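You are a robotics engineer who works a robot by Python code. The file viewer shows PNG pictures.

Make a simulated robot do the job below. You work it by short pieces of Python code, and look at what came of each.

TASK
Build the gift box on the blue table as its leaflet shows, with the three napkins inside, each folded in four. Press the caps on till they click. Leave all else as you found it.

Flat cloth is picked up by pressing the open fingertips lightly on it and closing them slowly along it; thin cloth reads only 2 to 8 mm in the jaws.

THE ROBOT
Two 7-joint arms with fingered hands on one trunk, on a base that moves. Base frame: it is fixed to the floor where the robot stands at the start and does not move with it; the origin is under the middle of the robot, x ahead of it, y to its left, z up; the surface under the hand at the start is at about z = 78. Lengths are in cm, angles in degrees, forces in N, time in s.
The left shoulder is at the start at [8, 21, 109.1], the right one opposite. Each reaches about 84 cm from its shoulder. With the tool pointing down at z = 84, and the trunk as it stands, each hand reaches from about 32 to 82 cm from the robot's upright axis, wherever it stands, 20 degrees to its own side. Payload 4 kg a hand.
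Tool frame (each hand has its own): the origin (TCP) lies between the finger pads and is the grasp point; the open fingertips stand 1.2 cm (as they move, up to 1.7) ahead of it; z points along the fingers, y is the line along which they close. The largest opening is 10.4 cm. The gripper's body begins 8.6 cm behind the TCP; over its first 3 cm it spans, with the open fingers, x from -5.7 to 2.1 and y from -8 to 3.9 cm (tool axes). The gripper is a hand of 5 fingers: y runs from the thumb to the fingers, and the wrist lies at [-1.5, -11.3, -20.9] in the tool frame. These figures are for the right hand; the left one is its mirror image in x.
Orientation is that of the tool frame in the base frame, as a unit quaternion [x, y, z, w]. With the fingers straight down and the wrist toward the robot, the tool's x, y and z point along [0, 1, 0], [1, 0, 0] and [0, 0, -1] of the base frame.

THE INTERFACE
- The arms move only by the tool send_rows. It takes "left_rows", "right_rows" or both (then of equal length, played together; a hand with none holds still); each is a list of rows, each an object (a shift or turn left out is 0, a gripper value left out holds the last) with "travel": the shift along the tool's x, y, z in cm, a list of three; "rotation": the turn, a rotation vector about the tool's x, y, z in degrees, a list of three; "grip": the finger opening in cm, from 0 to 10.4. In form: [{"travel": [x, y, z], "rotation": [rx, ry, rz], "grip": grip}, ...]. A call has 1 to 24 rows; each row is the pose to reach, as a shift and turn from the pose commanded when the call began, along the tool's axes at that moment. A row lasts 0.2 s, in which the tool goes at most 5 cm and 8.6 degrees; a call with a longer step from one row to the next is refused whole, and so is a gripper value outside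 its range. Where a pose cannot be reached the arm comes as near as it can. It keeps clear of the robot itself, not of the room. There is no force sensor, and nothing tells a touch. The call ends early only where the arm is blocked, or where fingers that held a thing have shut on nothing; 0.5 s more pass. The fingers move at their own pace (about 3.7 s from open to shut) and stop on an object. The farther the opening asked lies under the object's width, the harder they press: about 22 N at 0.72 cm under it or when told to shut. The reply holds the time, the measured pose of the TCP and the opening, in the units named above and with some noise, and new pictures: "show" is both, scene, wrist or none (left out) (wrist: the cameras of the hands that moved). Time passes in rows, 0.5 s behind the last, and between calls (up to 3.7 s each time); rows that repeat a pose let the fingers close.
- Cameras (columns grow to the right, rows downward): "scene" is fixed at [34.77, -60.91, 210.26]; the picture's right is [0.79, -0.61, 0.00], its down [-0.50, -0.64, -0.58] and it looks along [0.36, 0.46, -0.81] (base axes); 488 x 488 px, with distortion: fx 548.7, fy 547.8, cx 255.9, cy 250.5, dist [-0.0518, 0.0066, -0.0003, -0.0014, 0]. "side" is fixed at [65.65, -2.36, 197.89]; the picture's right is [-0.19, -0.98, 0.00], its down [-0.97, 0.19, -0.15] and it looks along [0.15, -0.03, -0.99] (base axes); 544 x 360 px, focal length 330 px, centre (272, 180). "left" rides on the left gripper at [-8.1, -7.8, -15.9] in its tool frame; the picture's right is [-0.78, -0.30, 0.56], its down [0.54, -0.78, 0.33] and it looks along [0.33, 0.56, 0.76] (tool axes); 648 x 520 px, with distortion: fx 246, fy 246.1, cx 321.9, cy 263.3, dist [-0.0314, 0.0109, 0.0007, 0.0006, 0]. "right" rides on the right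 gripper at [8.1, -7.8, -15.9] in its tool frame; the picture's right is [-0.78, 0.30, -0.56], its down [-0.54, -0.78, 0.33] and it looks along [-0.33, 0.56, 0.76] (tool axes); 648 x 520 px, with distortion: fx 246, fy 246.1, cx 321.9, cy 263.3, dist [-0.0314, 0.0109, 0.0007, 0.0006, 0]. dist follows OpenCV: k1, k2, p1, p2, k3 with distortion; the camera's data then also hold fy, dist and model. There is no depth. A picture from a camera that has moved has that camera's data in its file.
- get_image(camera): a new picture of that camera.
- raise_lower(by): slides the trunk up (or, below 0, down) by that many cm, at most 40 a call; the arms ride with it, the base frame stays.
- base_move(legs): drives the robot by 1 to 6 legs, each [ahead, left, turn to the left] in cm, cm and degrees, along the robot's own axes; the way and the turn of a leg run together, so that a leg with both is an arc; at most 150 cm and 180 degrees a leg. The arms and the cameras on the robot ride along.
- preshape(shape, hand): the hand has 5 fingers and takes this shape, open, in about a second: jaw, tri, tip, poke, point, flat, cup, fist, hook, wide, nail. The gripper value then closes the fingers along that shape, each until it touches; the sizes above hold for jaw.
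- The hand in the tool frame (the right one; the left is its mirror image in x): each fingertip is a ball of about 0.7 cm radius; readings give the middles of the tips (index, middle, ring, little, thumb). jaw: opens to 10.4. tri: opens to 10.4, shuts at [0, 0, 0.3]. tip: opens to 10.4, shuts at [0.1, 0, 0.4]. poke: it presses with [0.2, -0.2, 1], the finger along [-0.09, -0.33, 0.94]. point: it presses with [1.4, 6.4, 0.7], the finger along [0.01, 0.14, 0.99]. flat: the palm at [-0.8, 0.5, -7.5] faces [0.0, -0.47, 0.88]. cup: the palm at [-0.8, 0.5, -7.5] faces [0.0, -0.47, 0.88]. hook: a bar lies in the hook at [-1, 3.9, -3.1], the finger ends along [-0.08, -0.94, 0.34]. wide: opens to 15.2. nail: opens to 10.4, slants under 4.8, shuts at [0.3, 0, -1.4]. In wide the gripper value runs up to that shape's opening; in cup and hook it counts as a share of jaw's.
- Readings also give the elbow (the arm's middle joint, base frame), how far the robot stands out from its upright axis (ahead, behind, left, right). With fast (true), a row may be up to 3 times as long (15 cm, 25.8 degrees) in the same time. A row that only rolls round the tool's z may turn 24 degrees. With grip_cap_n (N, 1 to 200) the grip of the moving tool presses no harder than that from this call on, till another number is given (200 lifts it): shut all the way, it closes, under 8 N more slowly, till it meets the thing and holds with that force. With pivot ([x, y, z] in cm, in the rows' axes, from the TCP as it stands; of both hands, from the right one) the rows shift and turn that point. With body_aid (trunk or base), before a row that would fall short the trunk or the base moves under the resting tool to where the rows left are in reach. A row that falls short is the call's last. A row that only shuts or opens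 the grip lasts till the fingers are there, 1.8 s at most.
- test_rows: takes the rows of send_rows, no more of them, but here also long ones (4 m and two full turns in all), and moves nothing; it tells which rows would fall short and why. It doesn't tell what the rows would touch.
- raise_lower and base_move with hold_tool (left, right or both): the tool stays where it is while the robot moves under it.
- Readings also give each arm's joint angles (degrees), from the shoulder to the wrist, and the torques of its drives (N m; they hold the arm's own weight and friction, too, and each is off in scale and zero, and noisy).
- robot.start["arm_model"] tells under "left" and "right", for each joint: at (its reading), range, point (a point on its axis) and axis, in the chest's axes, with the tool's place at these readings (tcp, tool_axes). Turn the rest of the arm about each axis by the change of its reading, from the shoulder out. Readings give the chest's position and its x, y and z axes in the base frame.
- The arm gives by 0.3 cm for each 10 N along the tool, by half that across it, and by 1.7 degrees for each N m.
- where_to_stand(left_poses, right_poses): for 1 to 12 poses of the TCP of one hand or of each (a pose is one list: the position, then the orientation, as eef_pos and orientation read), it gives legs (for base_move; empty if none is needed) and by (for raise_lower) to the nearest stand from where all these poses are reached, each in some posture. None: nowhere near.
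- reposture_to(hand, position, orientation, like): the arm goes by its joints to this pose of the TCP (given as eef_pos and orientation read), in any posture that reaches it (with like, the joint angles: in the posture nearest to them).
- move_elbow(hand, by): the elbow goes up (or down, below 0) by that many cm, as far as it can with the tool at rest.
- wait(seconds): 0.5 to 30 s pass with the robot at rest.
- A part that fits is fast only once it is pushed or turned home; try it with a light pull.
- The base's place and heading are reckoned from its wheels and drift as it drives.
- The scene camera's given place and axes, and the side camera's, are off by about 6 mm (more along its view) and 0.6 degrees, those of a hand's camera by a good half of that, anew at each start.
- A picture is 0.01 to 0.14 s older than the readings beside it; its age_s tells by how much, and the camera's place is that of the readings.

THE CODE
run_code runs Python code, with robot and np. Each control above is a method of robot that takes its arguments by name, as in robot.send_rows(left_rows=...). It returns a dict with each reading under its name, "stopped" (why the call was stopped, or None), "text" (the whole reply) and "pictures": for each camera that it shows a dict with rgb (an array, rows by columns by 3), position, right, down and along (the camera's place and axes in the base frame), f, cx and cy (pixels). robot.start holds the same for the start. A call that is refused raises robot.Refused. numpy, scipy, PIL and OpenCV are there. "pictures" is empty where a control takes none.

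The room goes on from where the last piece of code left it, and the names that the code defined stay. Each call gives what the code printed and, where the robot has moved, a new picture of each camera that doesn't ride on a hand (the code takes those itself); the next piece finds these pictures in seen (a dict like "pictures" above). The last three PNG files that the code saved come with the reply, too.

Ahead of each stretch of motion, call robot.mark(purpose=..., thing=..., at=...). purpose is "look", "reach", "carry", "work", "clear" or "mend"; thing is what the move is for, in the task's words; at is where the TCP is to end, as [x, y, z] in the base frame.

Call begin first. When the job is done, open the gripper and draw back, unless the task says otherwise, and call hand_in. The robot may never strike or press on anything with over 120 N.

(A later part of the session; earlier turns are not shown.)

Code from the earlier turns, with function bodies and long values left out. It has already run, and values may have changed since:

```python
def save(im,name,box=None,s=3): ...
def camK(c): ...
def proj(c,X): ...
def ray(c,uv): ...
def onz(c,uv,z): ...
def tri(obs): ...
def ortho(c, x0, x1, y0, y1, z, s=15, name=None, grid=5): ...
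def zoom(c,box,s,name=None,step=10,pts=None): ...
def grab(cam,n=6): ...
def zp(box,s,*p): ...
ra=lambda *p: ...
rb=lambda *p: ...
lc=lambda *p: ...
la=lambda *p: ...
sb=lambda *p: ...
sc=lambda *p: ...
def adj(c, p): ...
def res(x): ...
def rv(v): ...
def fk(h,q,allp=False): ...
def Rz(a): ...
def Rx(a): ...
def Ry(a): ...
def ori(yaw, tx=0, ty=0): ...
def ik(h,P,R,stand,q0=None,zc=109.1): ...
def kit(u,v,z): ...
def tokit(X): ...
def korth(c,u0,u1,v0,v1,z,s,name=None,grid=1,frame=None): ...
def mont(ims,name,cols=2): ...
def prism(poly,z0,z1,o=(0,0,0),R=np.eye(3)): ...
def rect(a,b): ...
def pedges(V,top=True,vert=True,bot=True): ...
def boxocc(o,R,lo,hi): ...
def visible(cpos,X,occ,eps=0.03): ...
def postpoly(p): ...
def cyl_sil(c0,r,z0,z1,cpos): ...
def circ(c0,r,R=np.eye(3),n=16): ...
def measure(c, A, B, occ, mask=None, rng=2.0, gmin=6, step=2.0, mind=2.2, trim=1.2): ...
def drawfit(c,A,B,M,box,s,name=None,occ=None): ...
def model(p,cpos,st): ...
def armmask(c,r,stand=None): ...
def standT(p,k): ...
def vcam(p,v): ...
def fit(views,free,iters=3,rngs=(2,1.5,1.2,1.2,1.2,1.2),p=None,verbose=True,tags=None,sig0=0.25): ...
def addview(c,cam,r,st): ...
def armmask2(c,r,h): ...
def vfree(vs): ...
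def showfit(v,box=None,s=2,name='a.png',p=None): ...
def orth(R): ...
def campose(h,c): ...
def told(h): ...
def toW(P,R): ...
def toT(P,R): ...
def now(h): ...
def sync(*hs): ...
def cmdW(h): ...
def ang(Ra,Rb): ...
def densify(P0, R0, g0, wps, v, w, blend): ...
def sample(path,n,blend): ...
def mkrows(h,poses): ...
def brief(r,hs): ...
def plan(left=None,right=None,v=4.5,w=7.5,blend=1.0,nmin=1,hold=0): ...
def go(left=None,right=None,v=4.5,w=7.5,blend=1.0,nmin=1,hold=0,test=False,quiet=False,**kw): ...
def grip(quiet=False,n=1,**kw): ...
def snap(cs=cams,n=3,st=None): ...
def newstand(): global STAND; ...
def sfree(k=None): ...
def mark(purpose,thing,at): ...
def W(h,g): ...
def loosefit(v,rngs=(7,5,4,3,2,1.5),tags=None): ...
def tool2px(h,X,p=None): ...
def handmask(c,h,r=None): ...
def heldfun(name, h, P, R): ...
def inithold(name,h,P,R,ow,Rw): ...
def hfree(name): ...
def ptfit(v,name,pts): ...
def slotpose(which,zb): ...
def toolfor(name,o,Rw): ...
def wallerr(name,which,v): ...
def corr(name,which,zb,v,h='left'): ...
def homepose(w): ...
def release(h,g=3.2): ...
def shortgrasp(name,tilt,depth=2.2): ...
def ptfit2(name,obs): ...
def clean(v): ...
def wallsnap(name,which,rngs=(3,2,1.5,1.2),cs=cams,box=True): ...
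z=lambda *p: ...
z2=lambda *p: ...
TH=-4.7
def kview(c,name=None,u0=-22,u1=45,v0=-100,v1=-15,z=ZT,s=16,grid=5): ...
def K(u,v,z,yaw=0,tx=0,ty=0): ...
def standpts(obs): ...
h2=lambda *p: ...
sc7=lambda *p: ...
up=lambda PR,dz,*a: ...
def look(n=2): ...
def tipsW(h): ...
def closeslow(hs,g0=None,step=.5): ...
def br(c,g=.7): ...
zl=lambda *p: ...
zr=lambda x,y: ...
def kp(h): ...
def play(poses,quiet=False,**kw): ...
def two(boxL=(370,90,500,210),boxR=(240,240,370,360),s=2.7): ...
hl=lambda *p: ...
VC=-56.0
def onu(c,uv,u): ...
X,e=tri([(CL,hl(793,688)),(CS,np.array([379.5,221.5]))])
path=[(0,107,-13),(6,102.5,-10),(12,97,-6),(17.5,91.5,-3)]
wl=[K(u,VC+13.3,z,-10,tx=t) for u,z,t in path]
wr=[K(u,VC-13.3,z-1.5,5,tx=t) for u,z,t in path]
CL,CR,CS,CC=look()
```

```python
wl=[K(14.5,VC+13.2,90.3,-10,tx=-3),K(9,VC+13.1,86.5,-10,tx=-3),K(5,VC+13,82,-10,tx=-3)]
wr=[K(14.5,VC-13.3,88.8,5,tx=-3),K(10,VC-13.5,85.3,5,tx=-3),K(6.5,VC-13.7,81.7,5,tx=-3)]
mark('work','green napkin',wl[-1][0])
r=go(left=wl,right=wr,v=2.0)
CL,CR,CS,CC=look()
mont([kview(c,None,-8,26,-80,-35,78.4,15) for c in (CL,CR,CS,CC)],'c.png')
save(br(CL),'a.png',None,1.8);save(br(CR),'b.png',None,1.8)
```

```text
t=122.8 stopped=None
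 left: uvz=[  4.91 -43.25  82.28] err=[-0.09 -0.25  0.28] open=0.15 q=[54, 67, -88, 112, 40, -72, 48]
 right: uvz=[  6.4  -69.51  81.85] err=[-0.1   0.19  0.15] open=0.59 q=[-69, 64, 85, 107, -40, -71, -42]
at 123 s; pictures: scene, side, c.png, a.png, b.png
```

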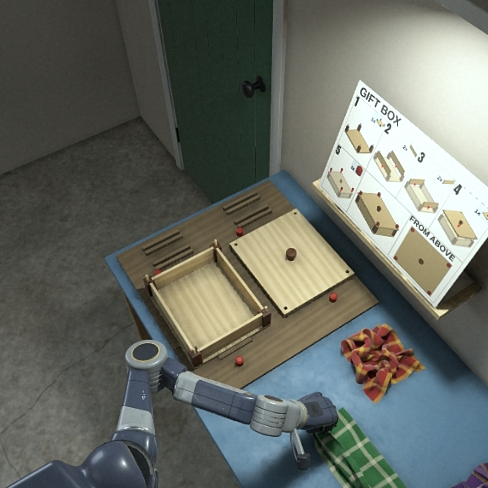

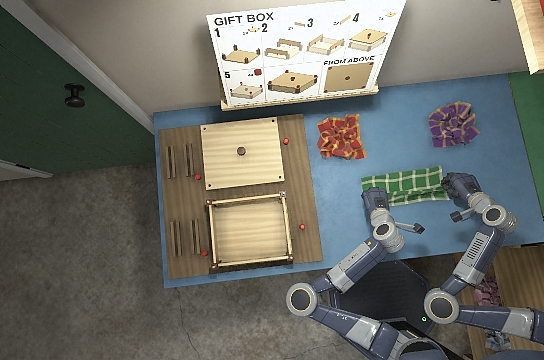

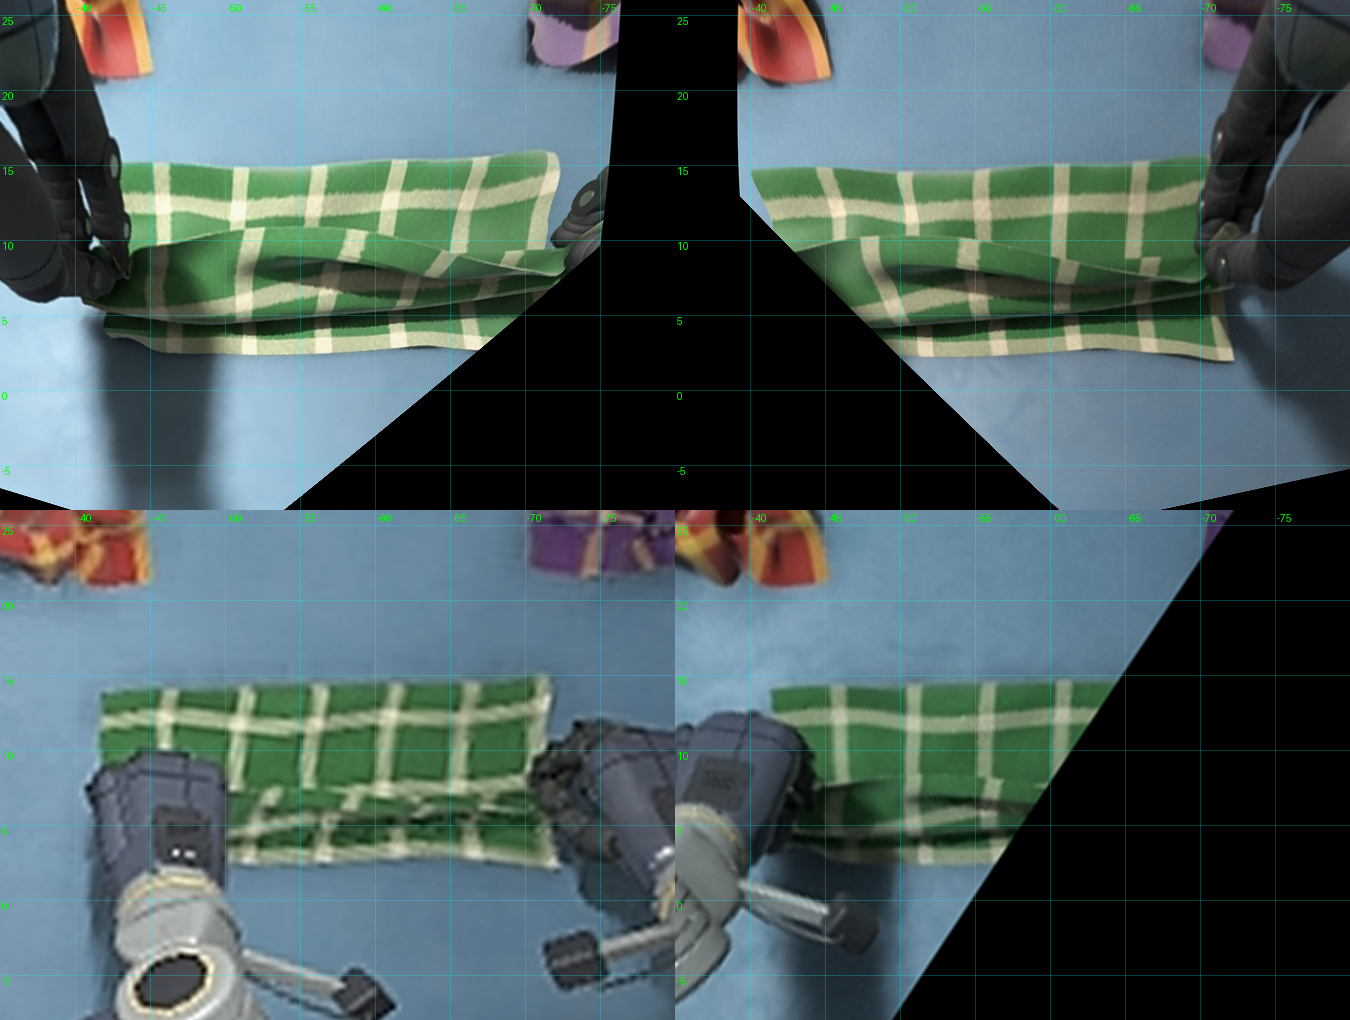

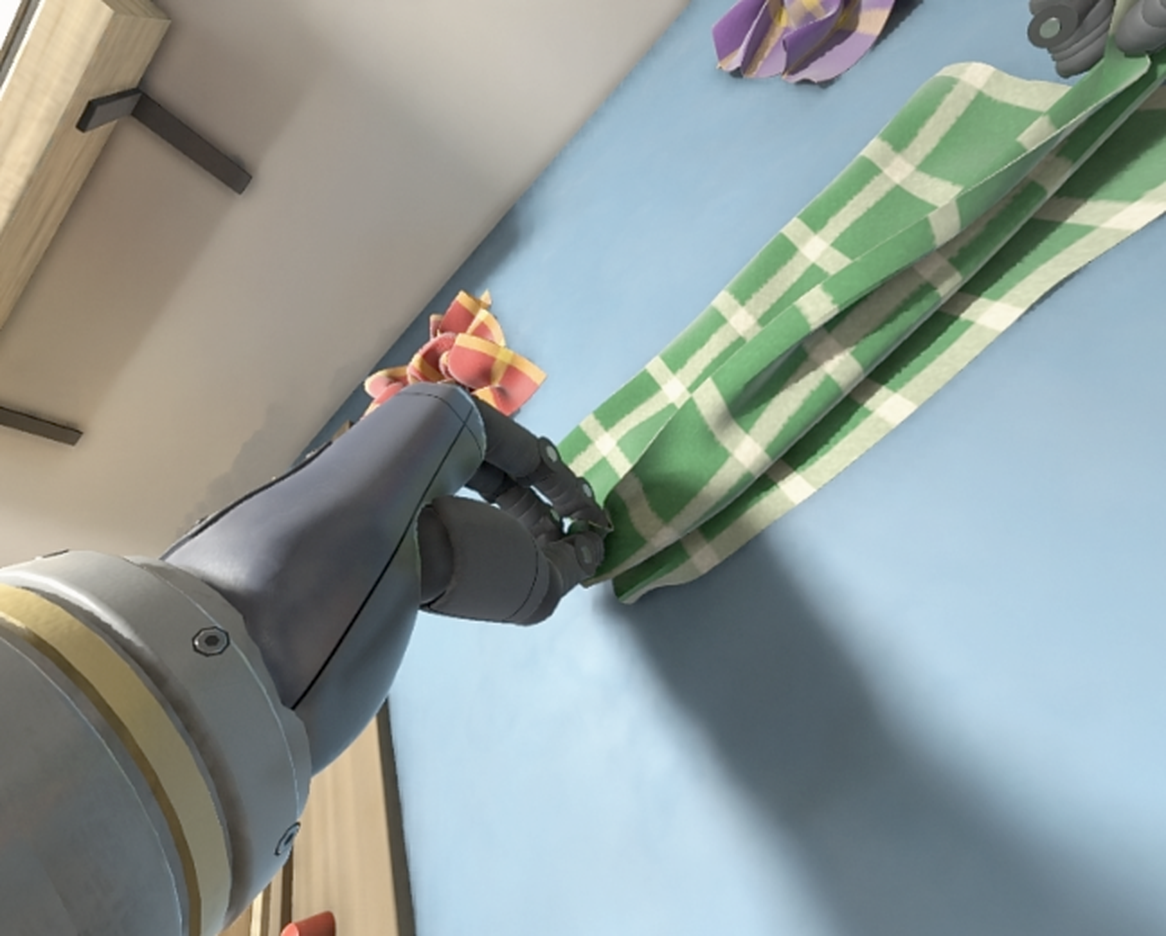

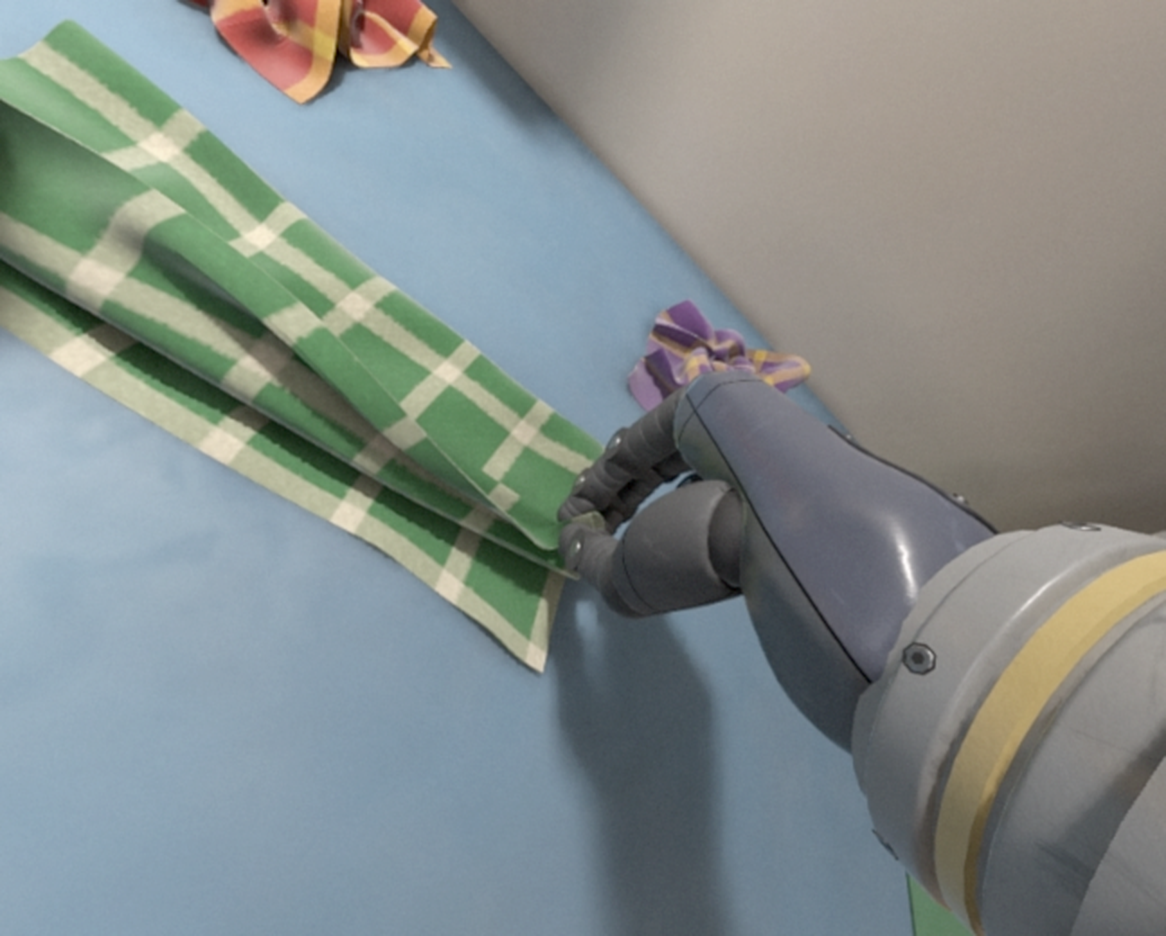

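```python
mark('mend','first fold of the green napkin',kit(4.5,VC+13,81))
L1=lambda u,z,dv=13.0:K(u,VC+dv,z,-10,tx=-3); R1=lambda u,z,dv=-13.3:K(u,VC+dv,z,5,tx=-3)
r=go(left=[L1(9,87.5),L1(15,90.5),L1(20.5,88.3)],right=[R1(10,86),R1(15,88.8),R1(20.5,86.6)],v=2.2)
CL,CR,CS,CC=look()
mont([kview(c,None,-8,26,-80,-35,78.4,15) for c in (CL,CR,CS,CC)],'c.png')
r=go(left=[L1(15,87.5),L1(9,85),L1(5,82)],right=[R1(15.5,86),R1(10.5,84),R1(6.5,81.7,-13.5)],v=2.0)
CL,CR,CS,CC=look()
mont([kview(c,None,-8,26,-80,-35,78.4,15) for c in (CL,CR,CS,CC)],'b.png')
save(br(CL),'a.png',None,1.8)
```

```text
t=125.1 stopped=None
 left: uvz=[ 20.39 -43.19  88.4 ] err=[-0.11 -0.19  0.1 ] open=0.15 q=[34, 79, -74, 75, 56, -67, 31]
 right: uvz=[ 20.42 -69.18  86.75] err=[-0.08  0.12  0.15] open=0.59 q=[-45, 76, 73, 74, -51, -66, -32]
t=127.4 stopped=None
 left: uvz=[  4.98 -43.2   82.1 ] err=[-0.02 -0.2   0.1 ] open=0.15 q=[54, 66, -88, 112, 39, -72, 48]
 right: uvz=[  6.49 -69.41  81.76] err=[-0.01  0.09  0.06] open=0.59 q=[-69, 64, 85, 107, -40, -70, -41]
at 127 s; pictures: scene, side, c.png, b.png, a.png
```

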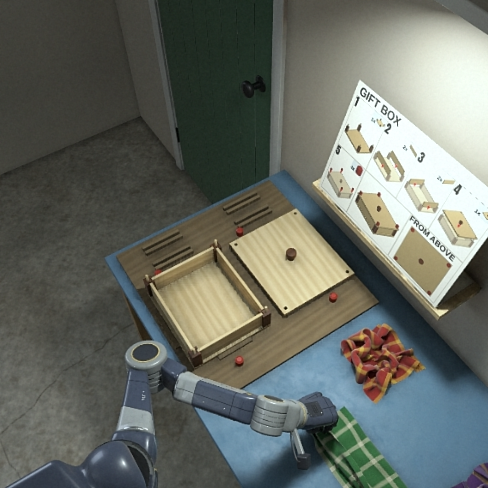

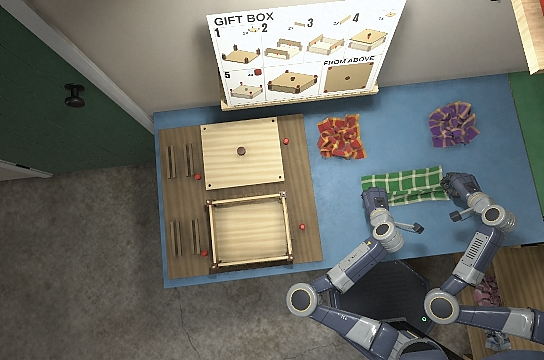

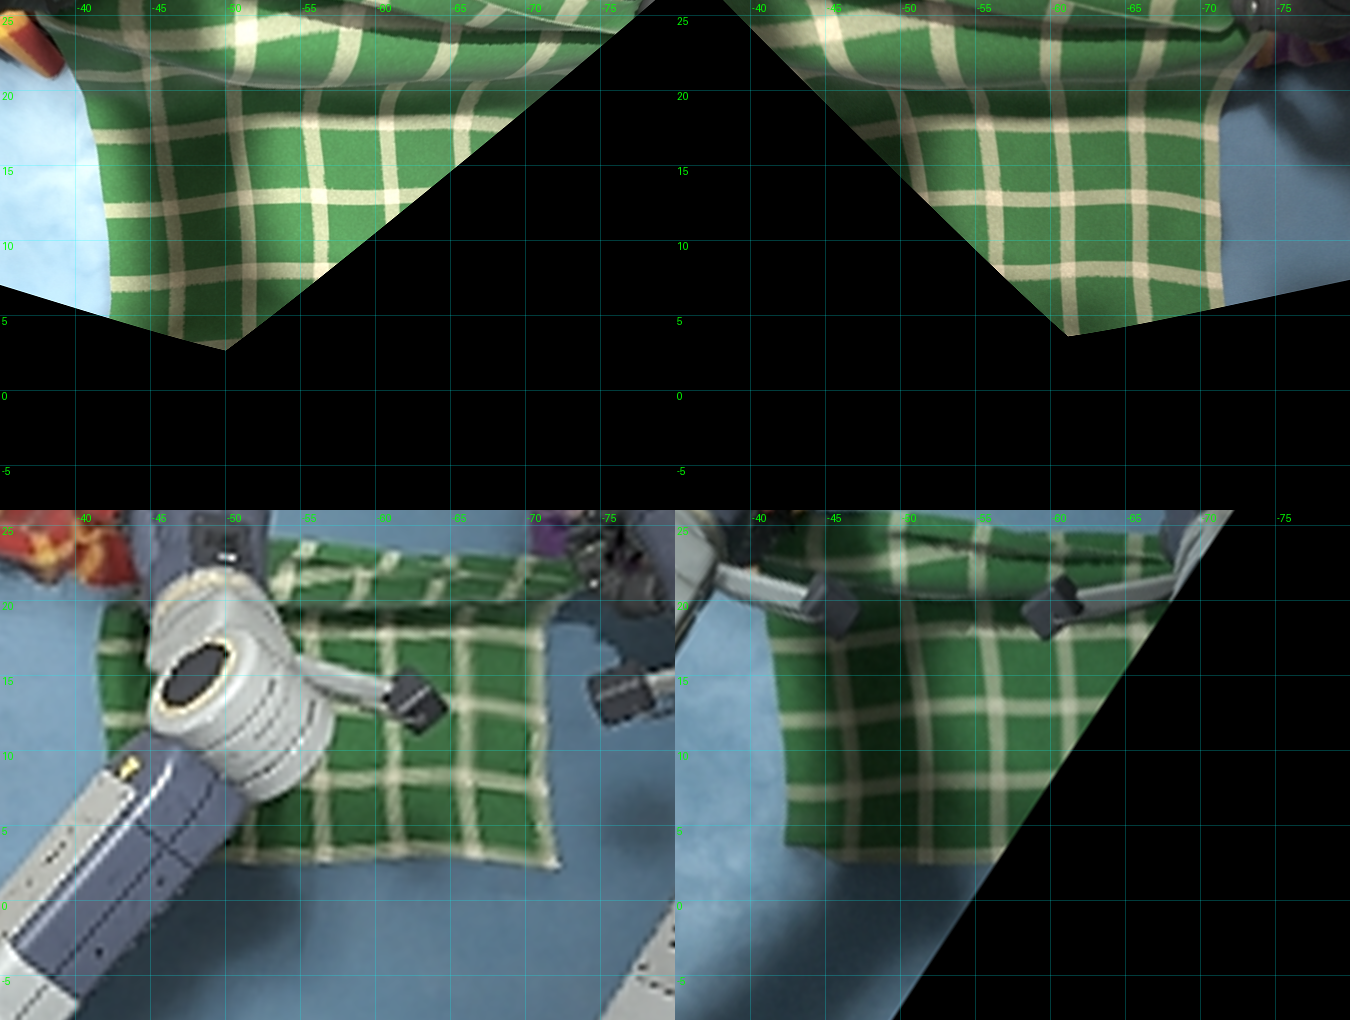

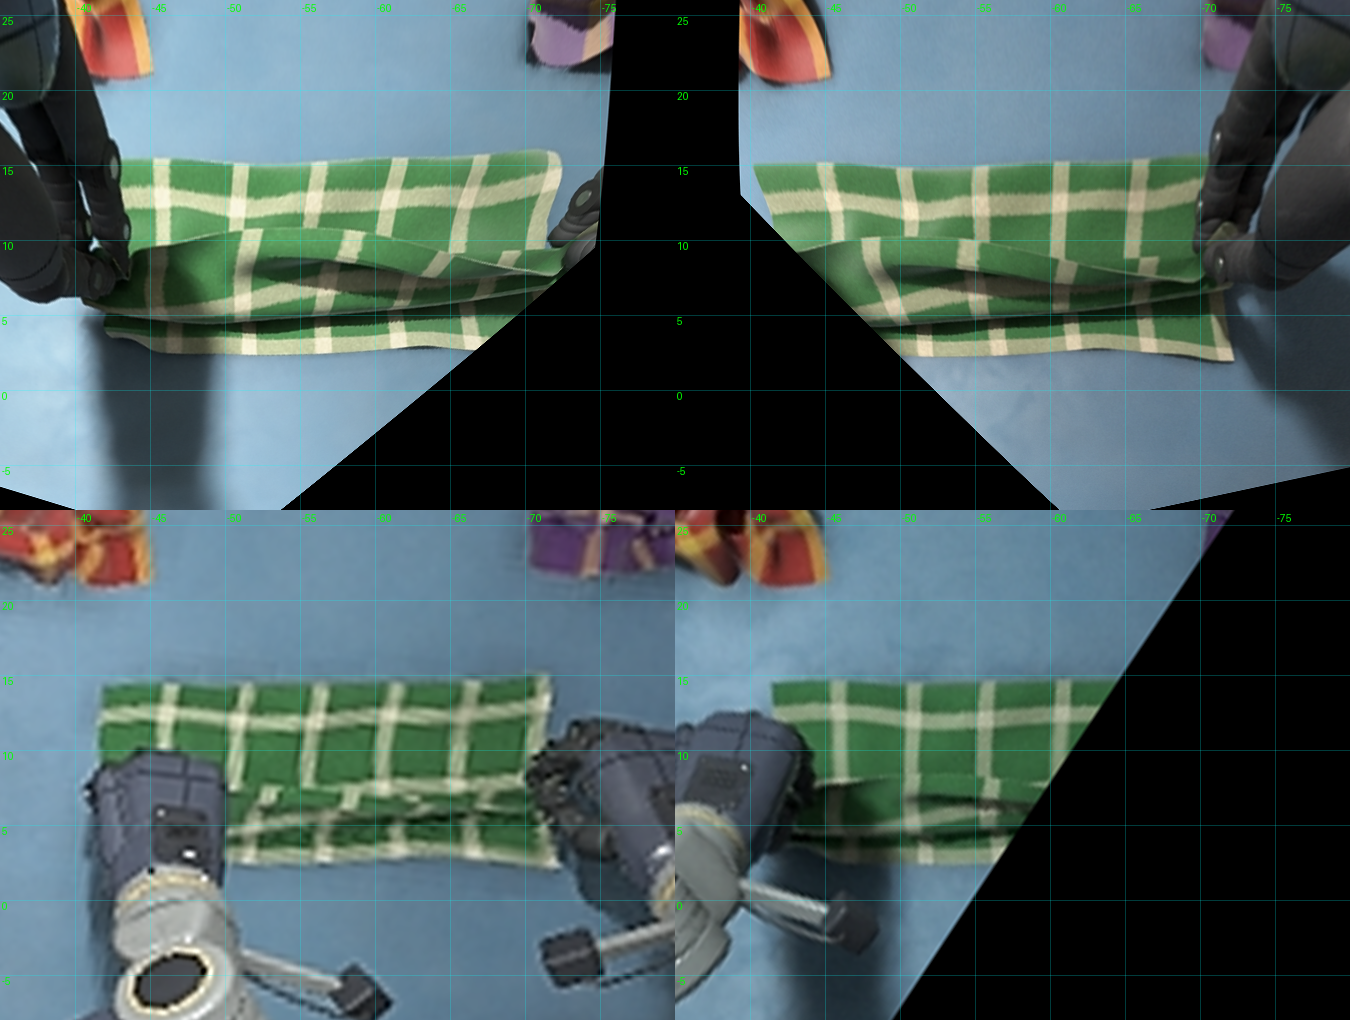

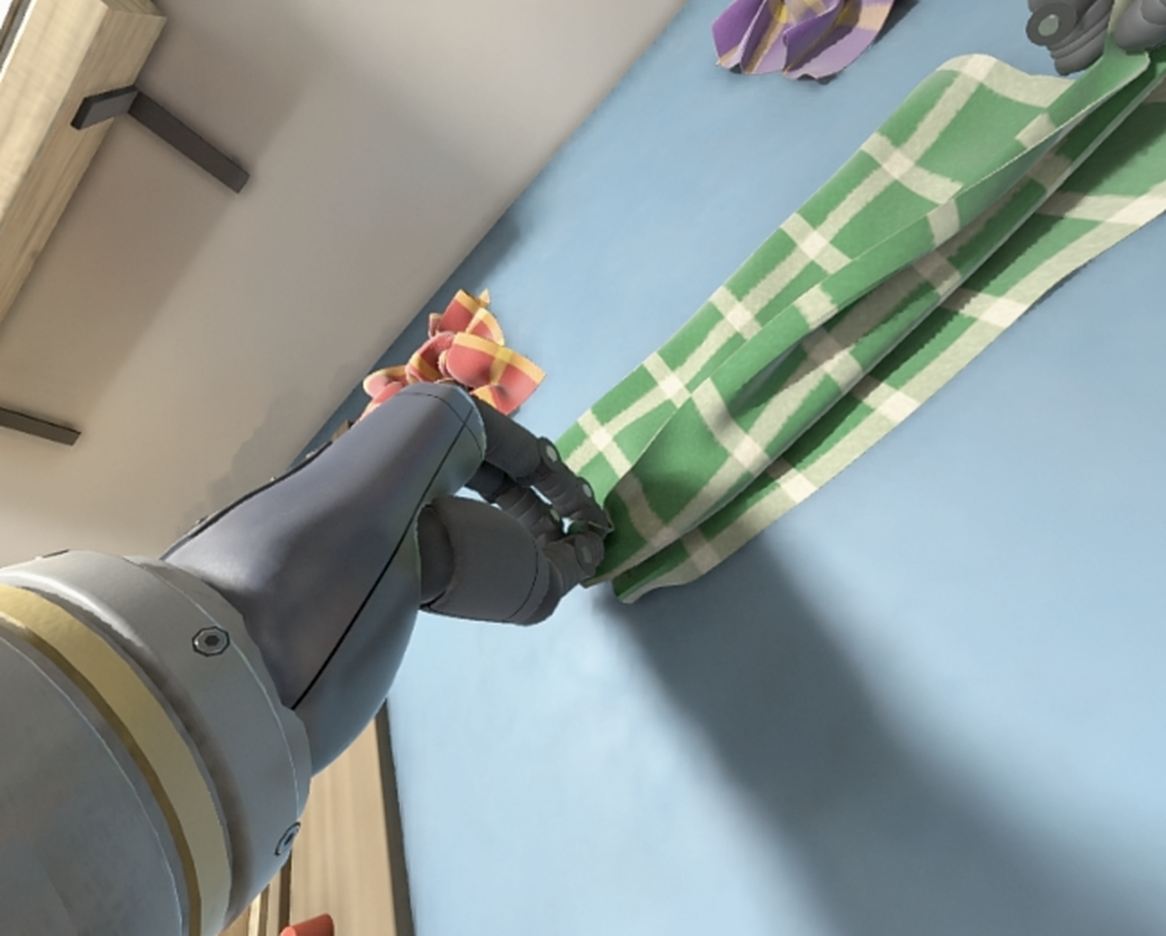

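```python
r=go(left=[L1(9,86.5),L1(15,90),L1(18.5,90),L1(16.5,88.8),L1(8.6,81)],right=[R1(10,85.5),R1(15.5,88.6),R1(18.5,88.7),R1(17,87.8),R1(9.6,81,-13.5)],v=2.0,blend=.5)
CL,CR,CS,CC=look()
mont([kview(c,None,-3,26,-80,-35,78.4,15) for c in (CL,CR,CS,CC)],'b.png')
save(br(CL),'a.png',None,1.8);save(br(CR),'c.png',None,1.8)
```

```text
t=130.9 stopped=None
 left: uvz=[  8.57 -43.18  81.07] err=[-0.03 -0.18  0.07] open=0.15 q=[50, 66, -87, 104, 40, -68, 44]
 right: uvz=[  9.6  -69.41  81.05] err=[-0.    0.09  0.05] open=0.59 q=[-64, 64, 83, 100, -40, -68, -40]
at 131 s; pictures: scene, side, b.png, a.png, c.png
```

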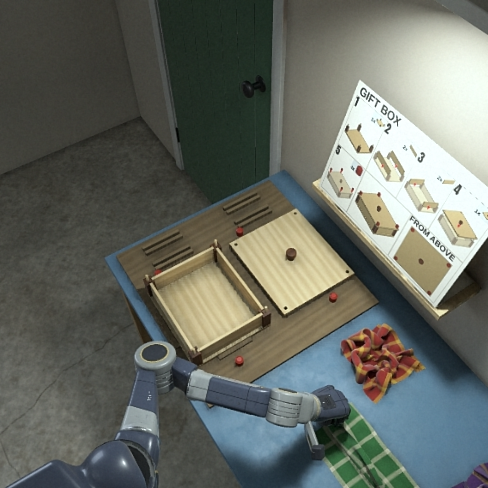

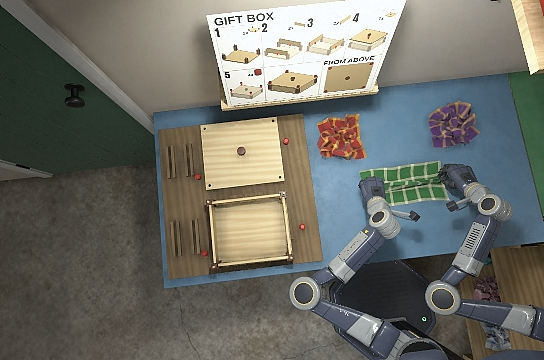

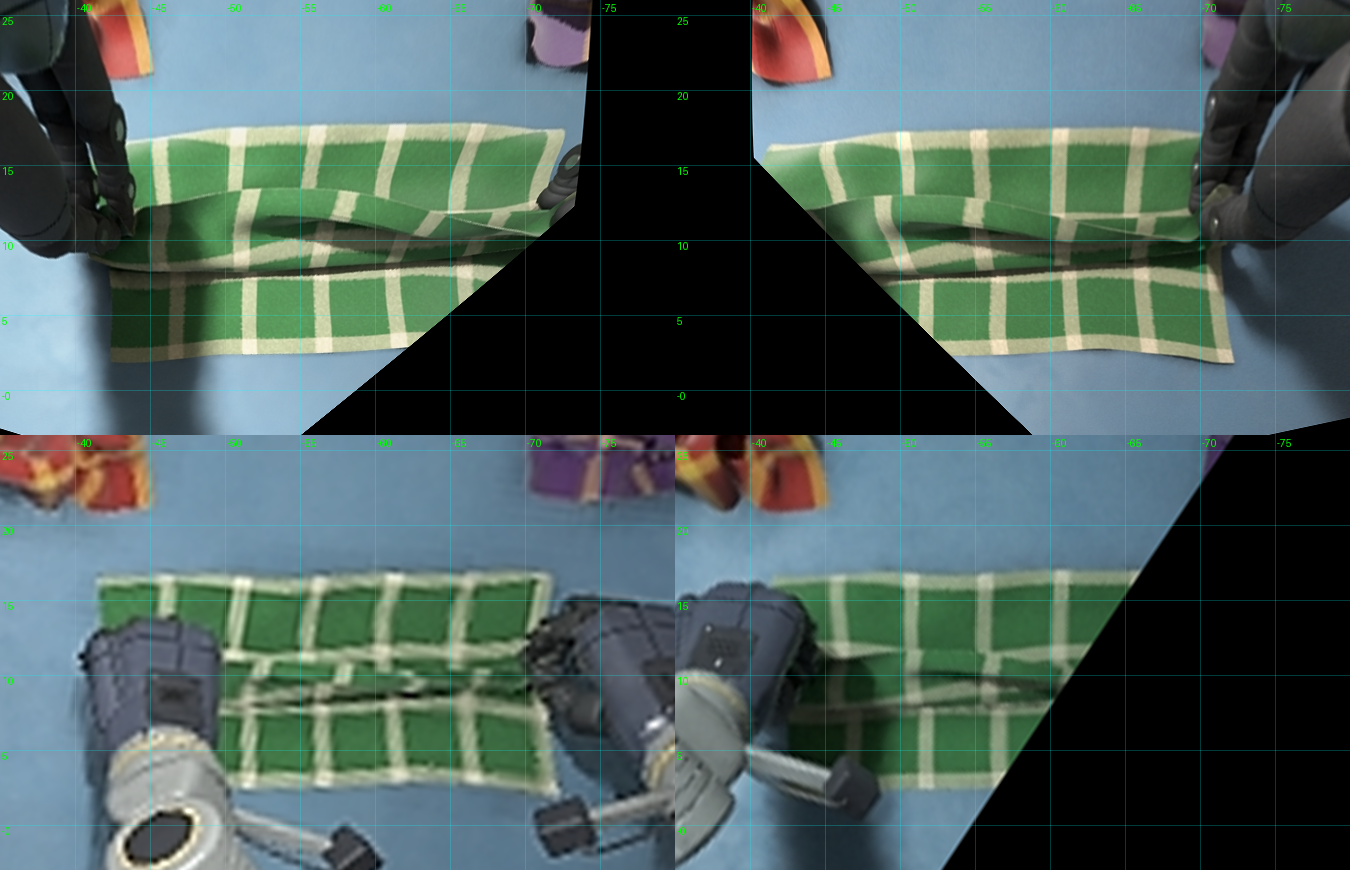

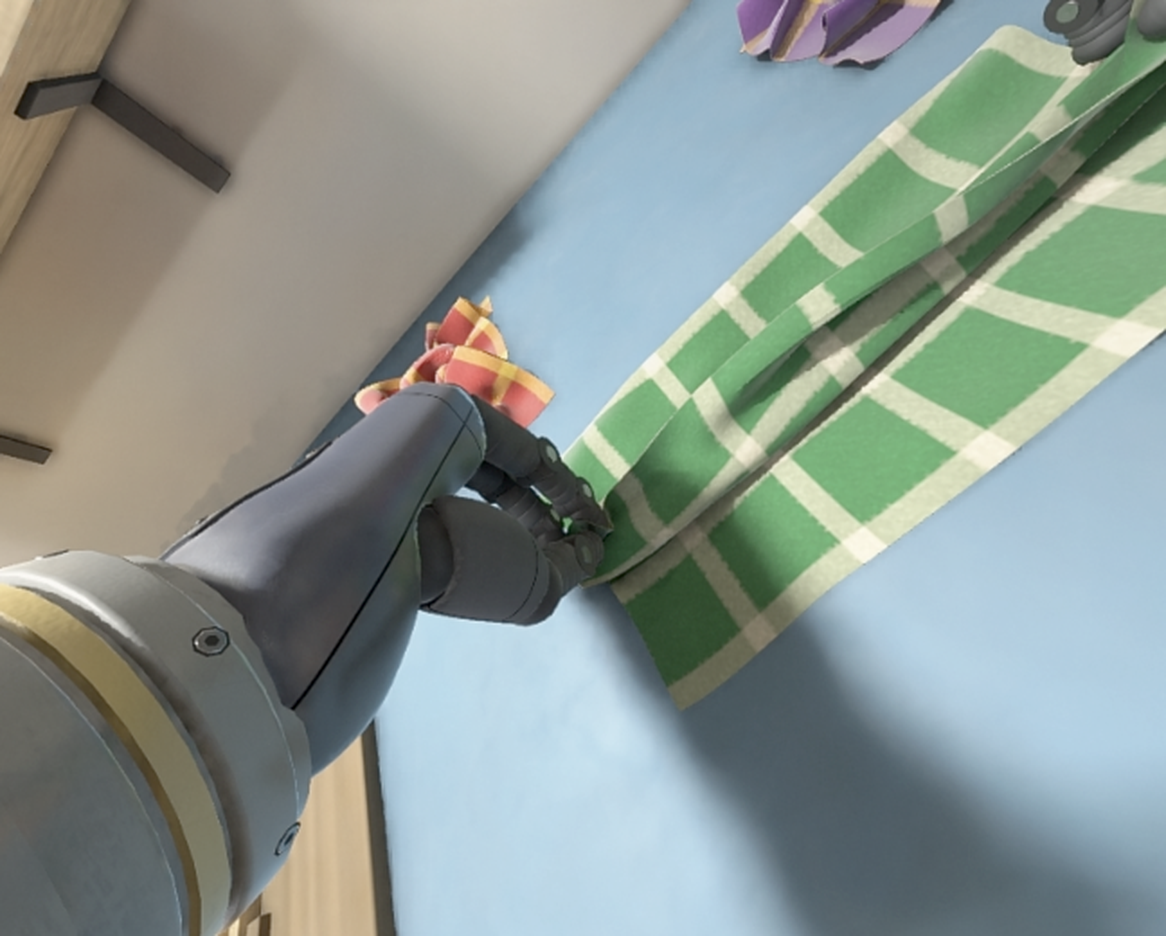

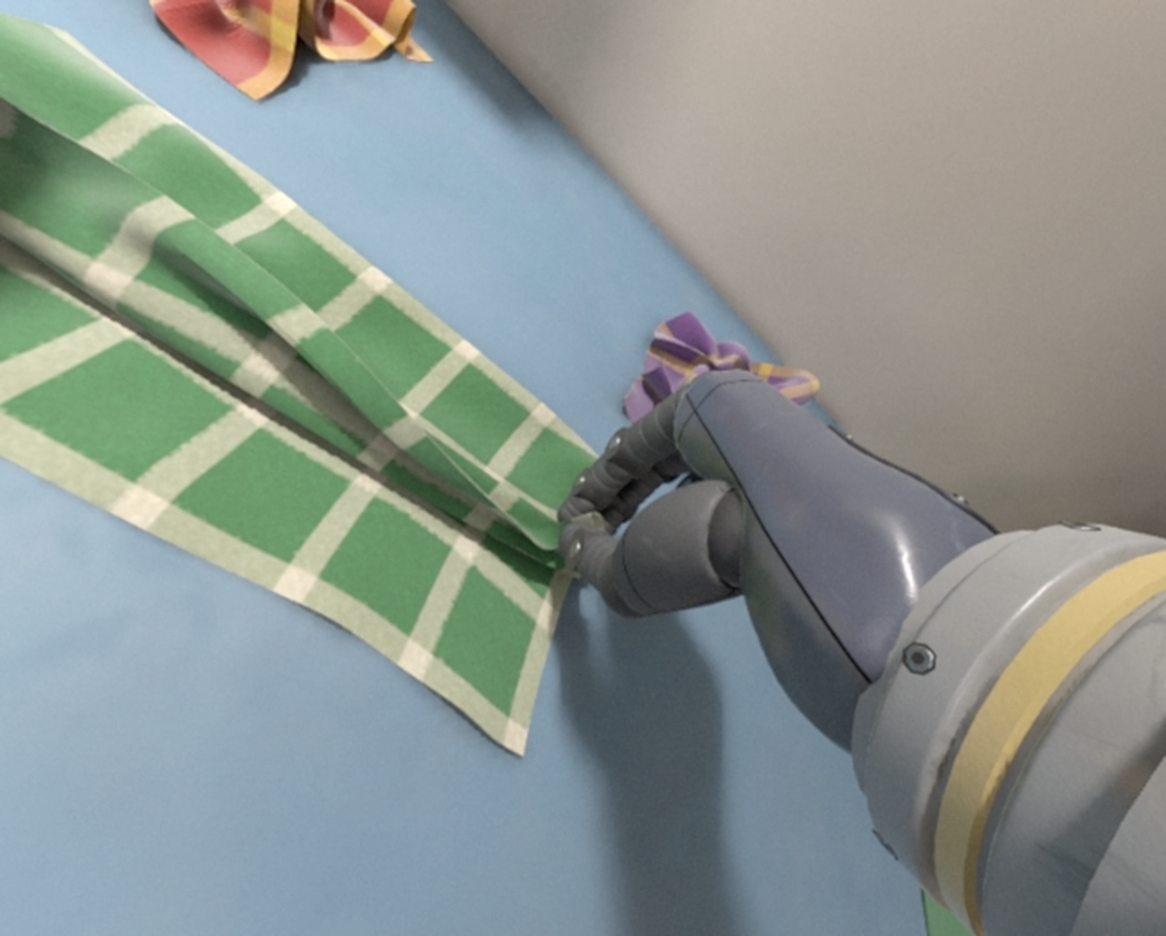

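```python
mark('work','green napkin',kit(6,VC+13,80))
wl=[K(6.1,VC+12.9,80.1,-10,tx=-26)];wr=[K(7.0,VC-13.5,80.1,5,tx=-26)]
r=go(left=wl,right=wr,v=1.0,w=6)
CL,CR,CS,CC=look()
mont([kview(c,None,-3,26,-80,-35,78.4,15) for c in (CL,CR,CS,CC)],'b.png')
save(br(CL),'a.png',None,1.8);save(br(CR),'c.png',None,1.8)
```

```text
t=132.3 stopped=None
 left: uvz=[  6.08 -43.26  80.12] err=[-0.02 -0.16  0.02] open=0.15 q=[72, 48, -105, 117, 2, -50, 51]
 right: uvz=[  6.99 -69.45  80.1 ] err=[-0.01  0.05 -0.  ] open=0.55 q=[-87, 46, 101, 114, -5, -48, -46]
at 132 s; pictures: scene, side, b.png, a.png, c.png
```

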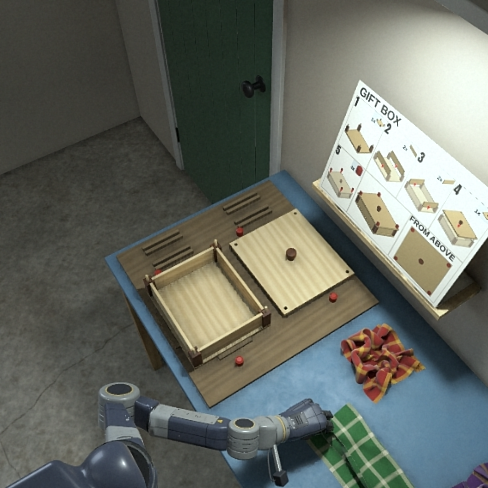

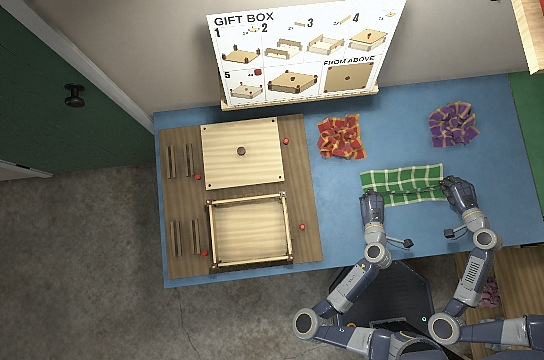

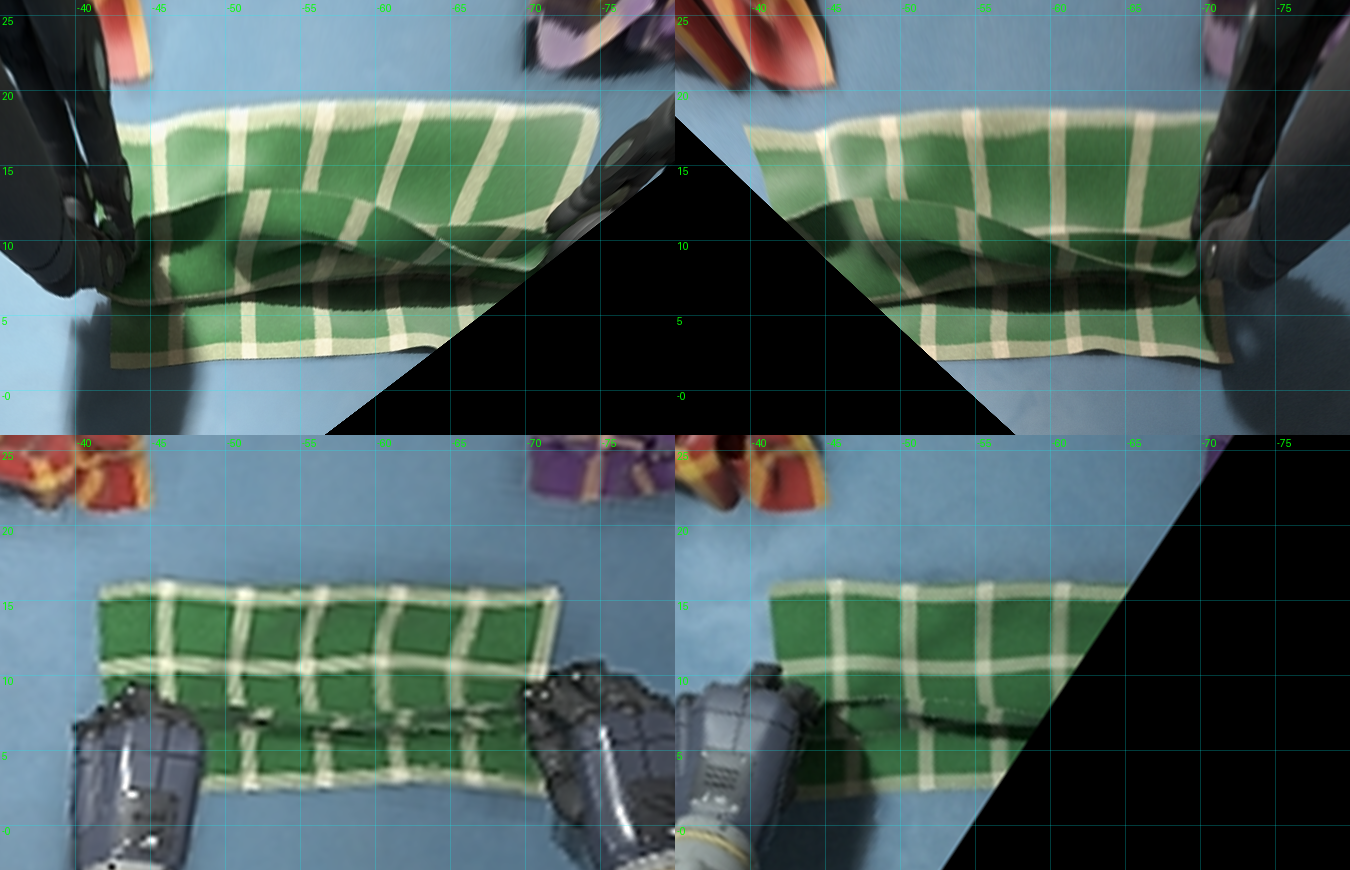

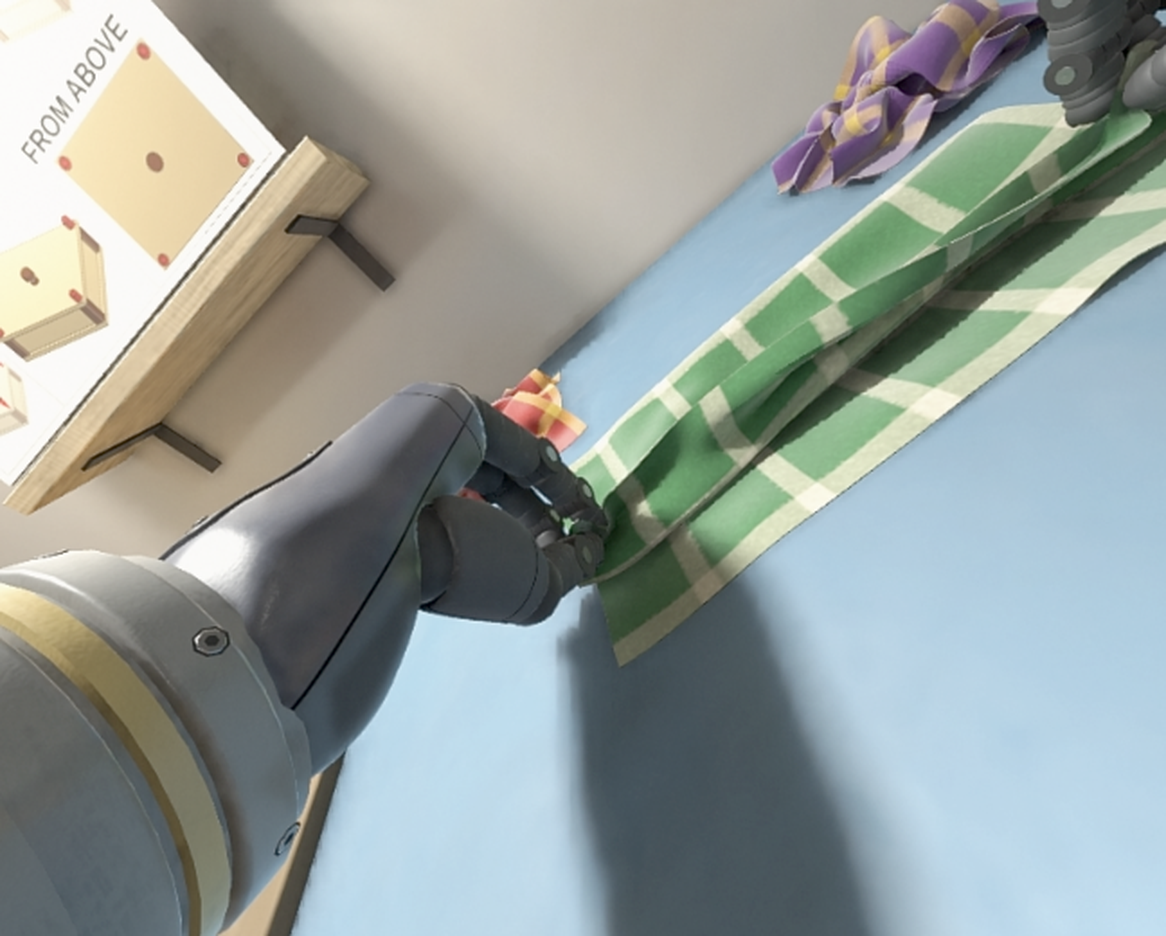

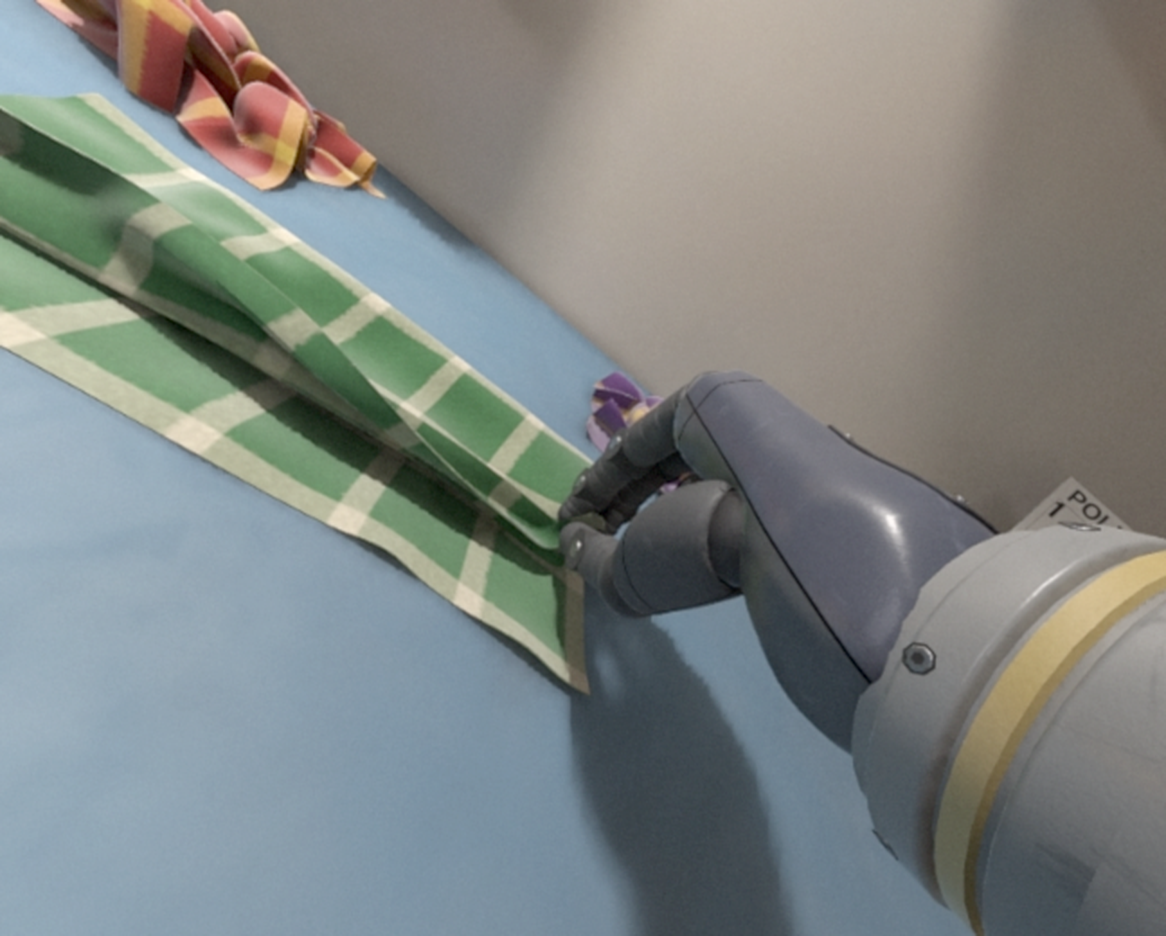

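```python
mark('clear','green napkin',kit(-2,VC+13,84))
r=go(left=[K(6.0,VC+12.9,80.7,-10,tx=-24)+(2.6,.2)],right=[K(6.9,VC-13.5,80.7,5,tx=-24)+(2.6,.2)],hold=2,quiet=True)
A1=look()
r=go(left=[K(0,VC+12.9,80.8,-10,tx=-20),K(-2,VC+13.5,85,-15,tx=-10)],right=[K(0.5,VC-13.5,80.8,5,tx=-20),K(-2,VC-14,85,15,tx=-10)],v=1.5)
CL,CR,CS,CC=look()
mont([kview(c,None,-3,26,-80,-35,78.4,15) for c in (CL,CR,CS,CC)],'b.png')
save(br(A1[0]),'a.png',(250,0,648,400),2.5);save(br(CL),'c.png',(250,0,648,400),2.5)
```

```text
t=136.7 stopped=None
 left: uvz=[ -2.04 -42.61  85.04] err=[-0.04 -0.11  0.04] open=2.44 q=[70, 64, -92, 131, 36, -70, 45]
 right: uvz=[ -2.04 -70.01  84.94] err=[-0.04 -0.01 -0.06] open=2.52 q=[-80, 54, 88, 130, -23, -85, -51]
at 137 s; pictures: scene, side, b.png, a.png, c.png
```

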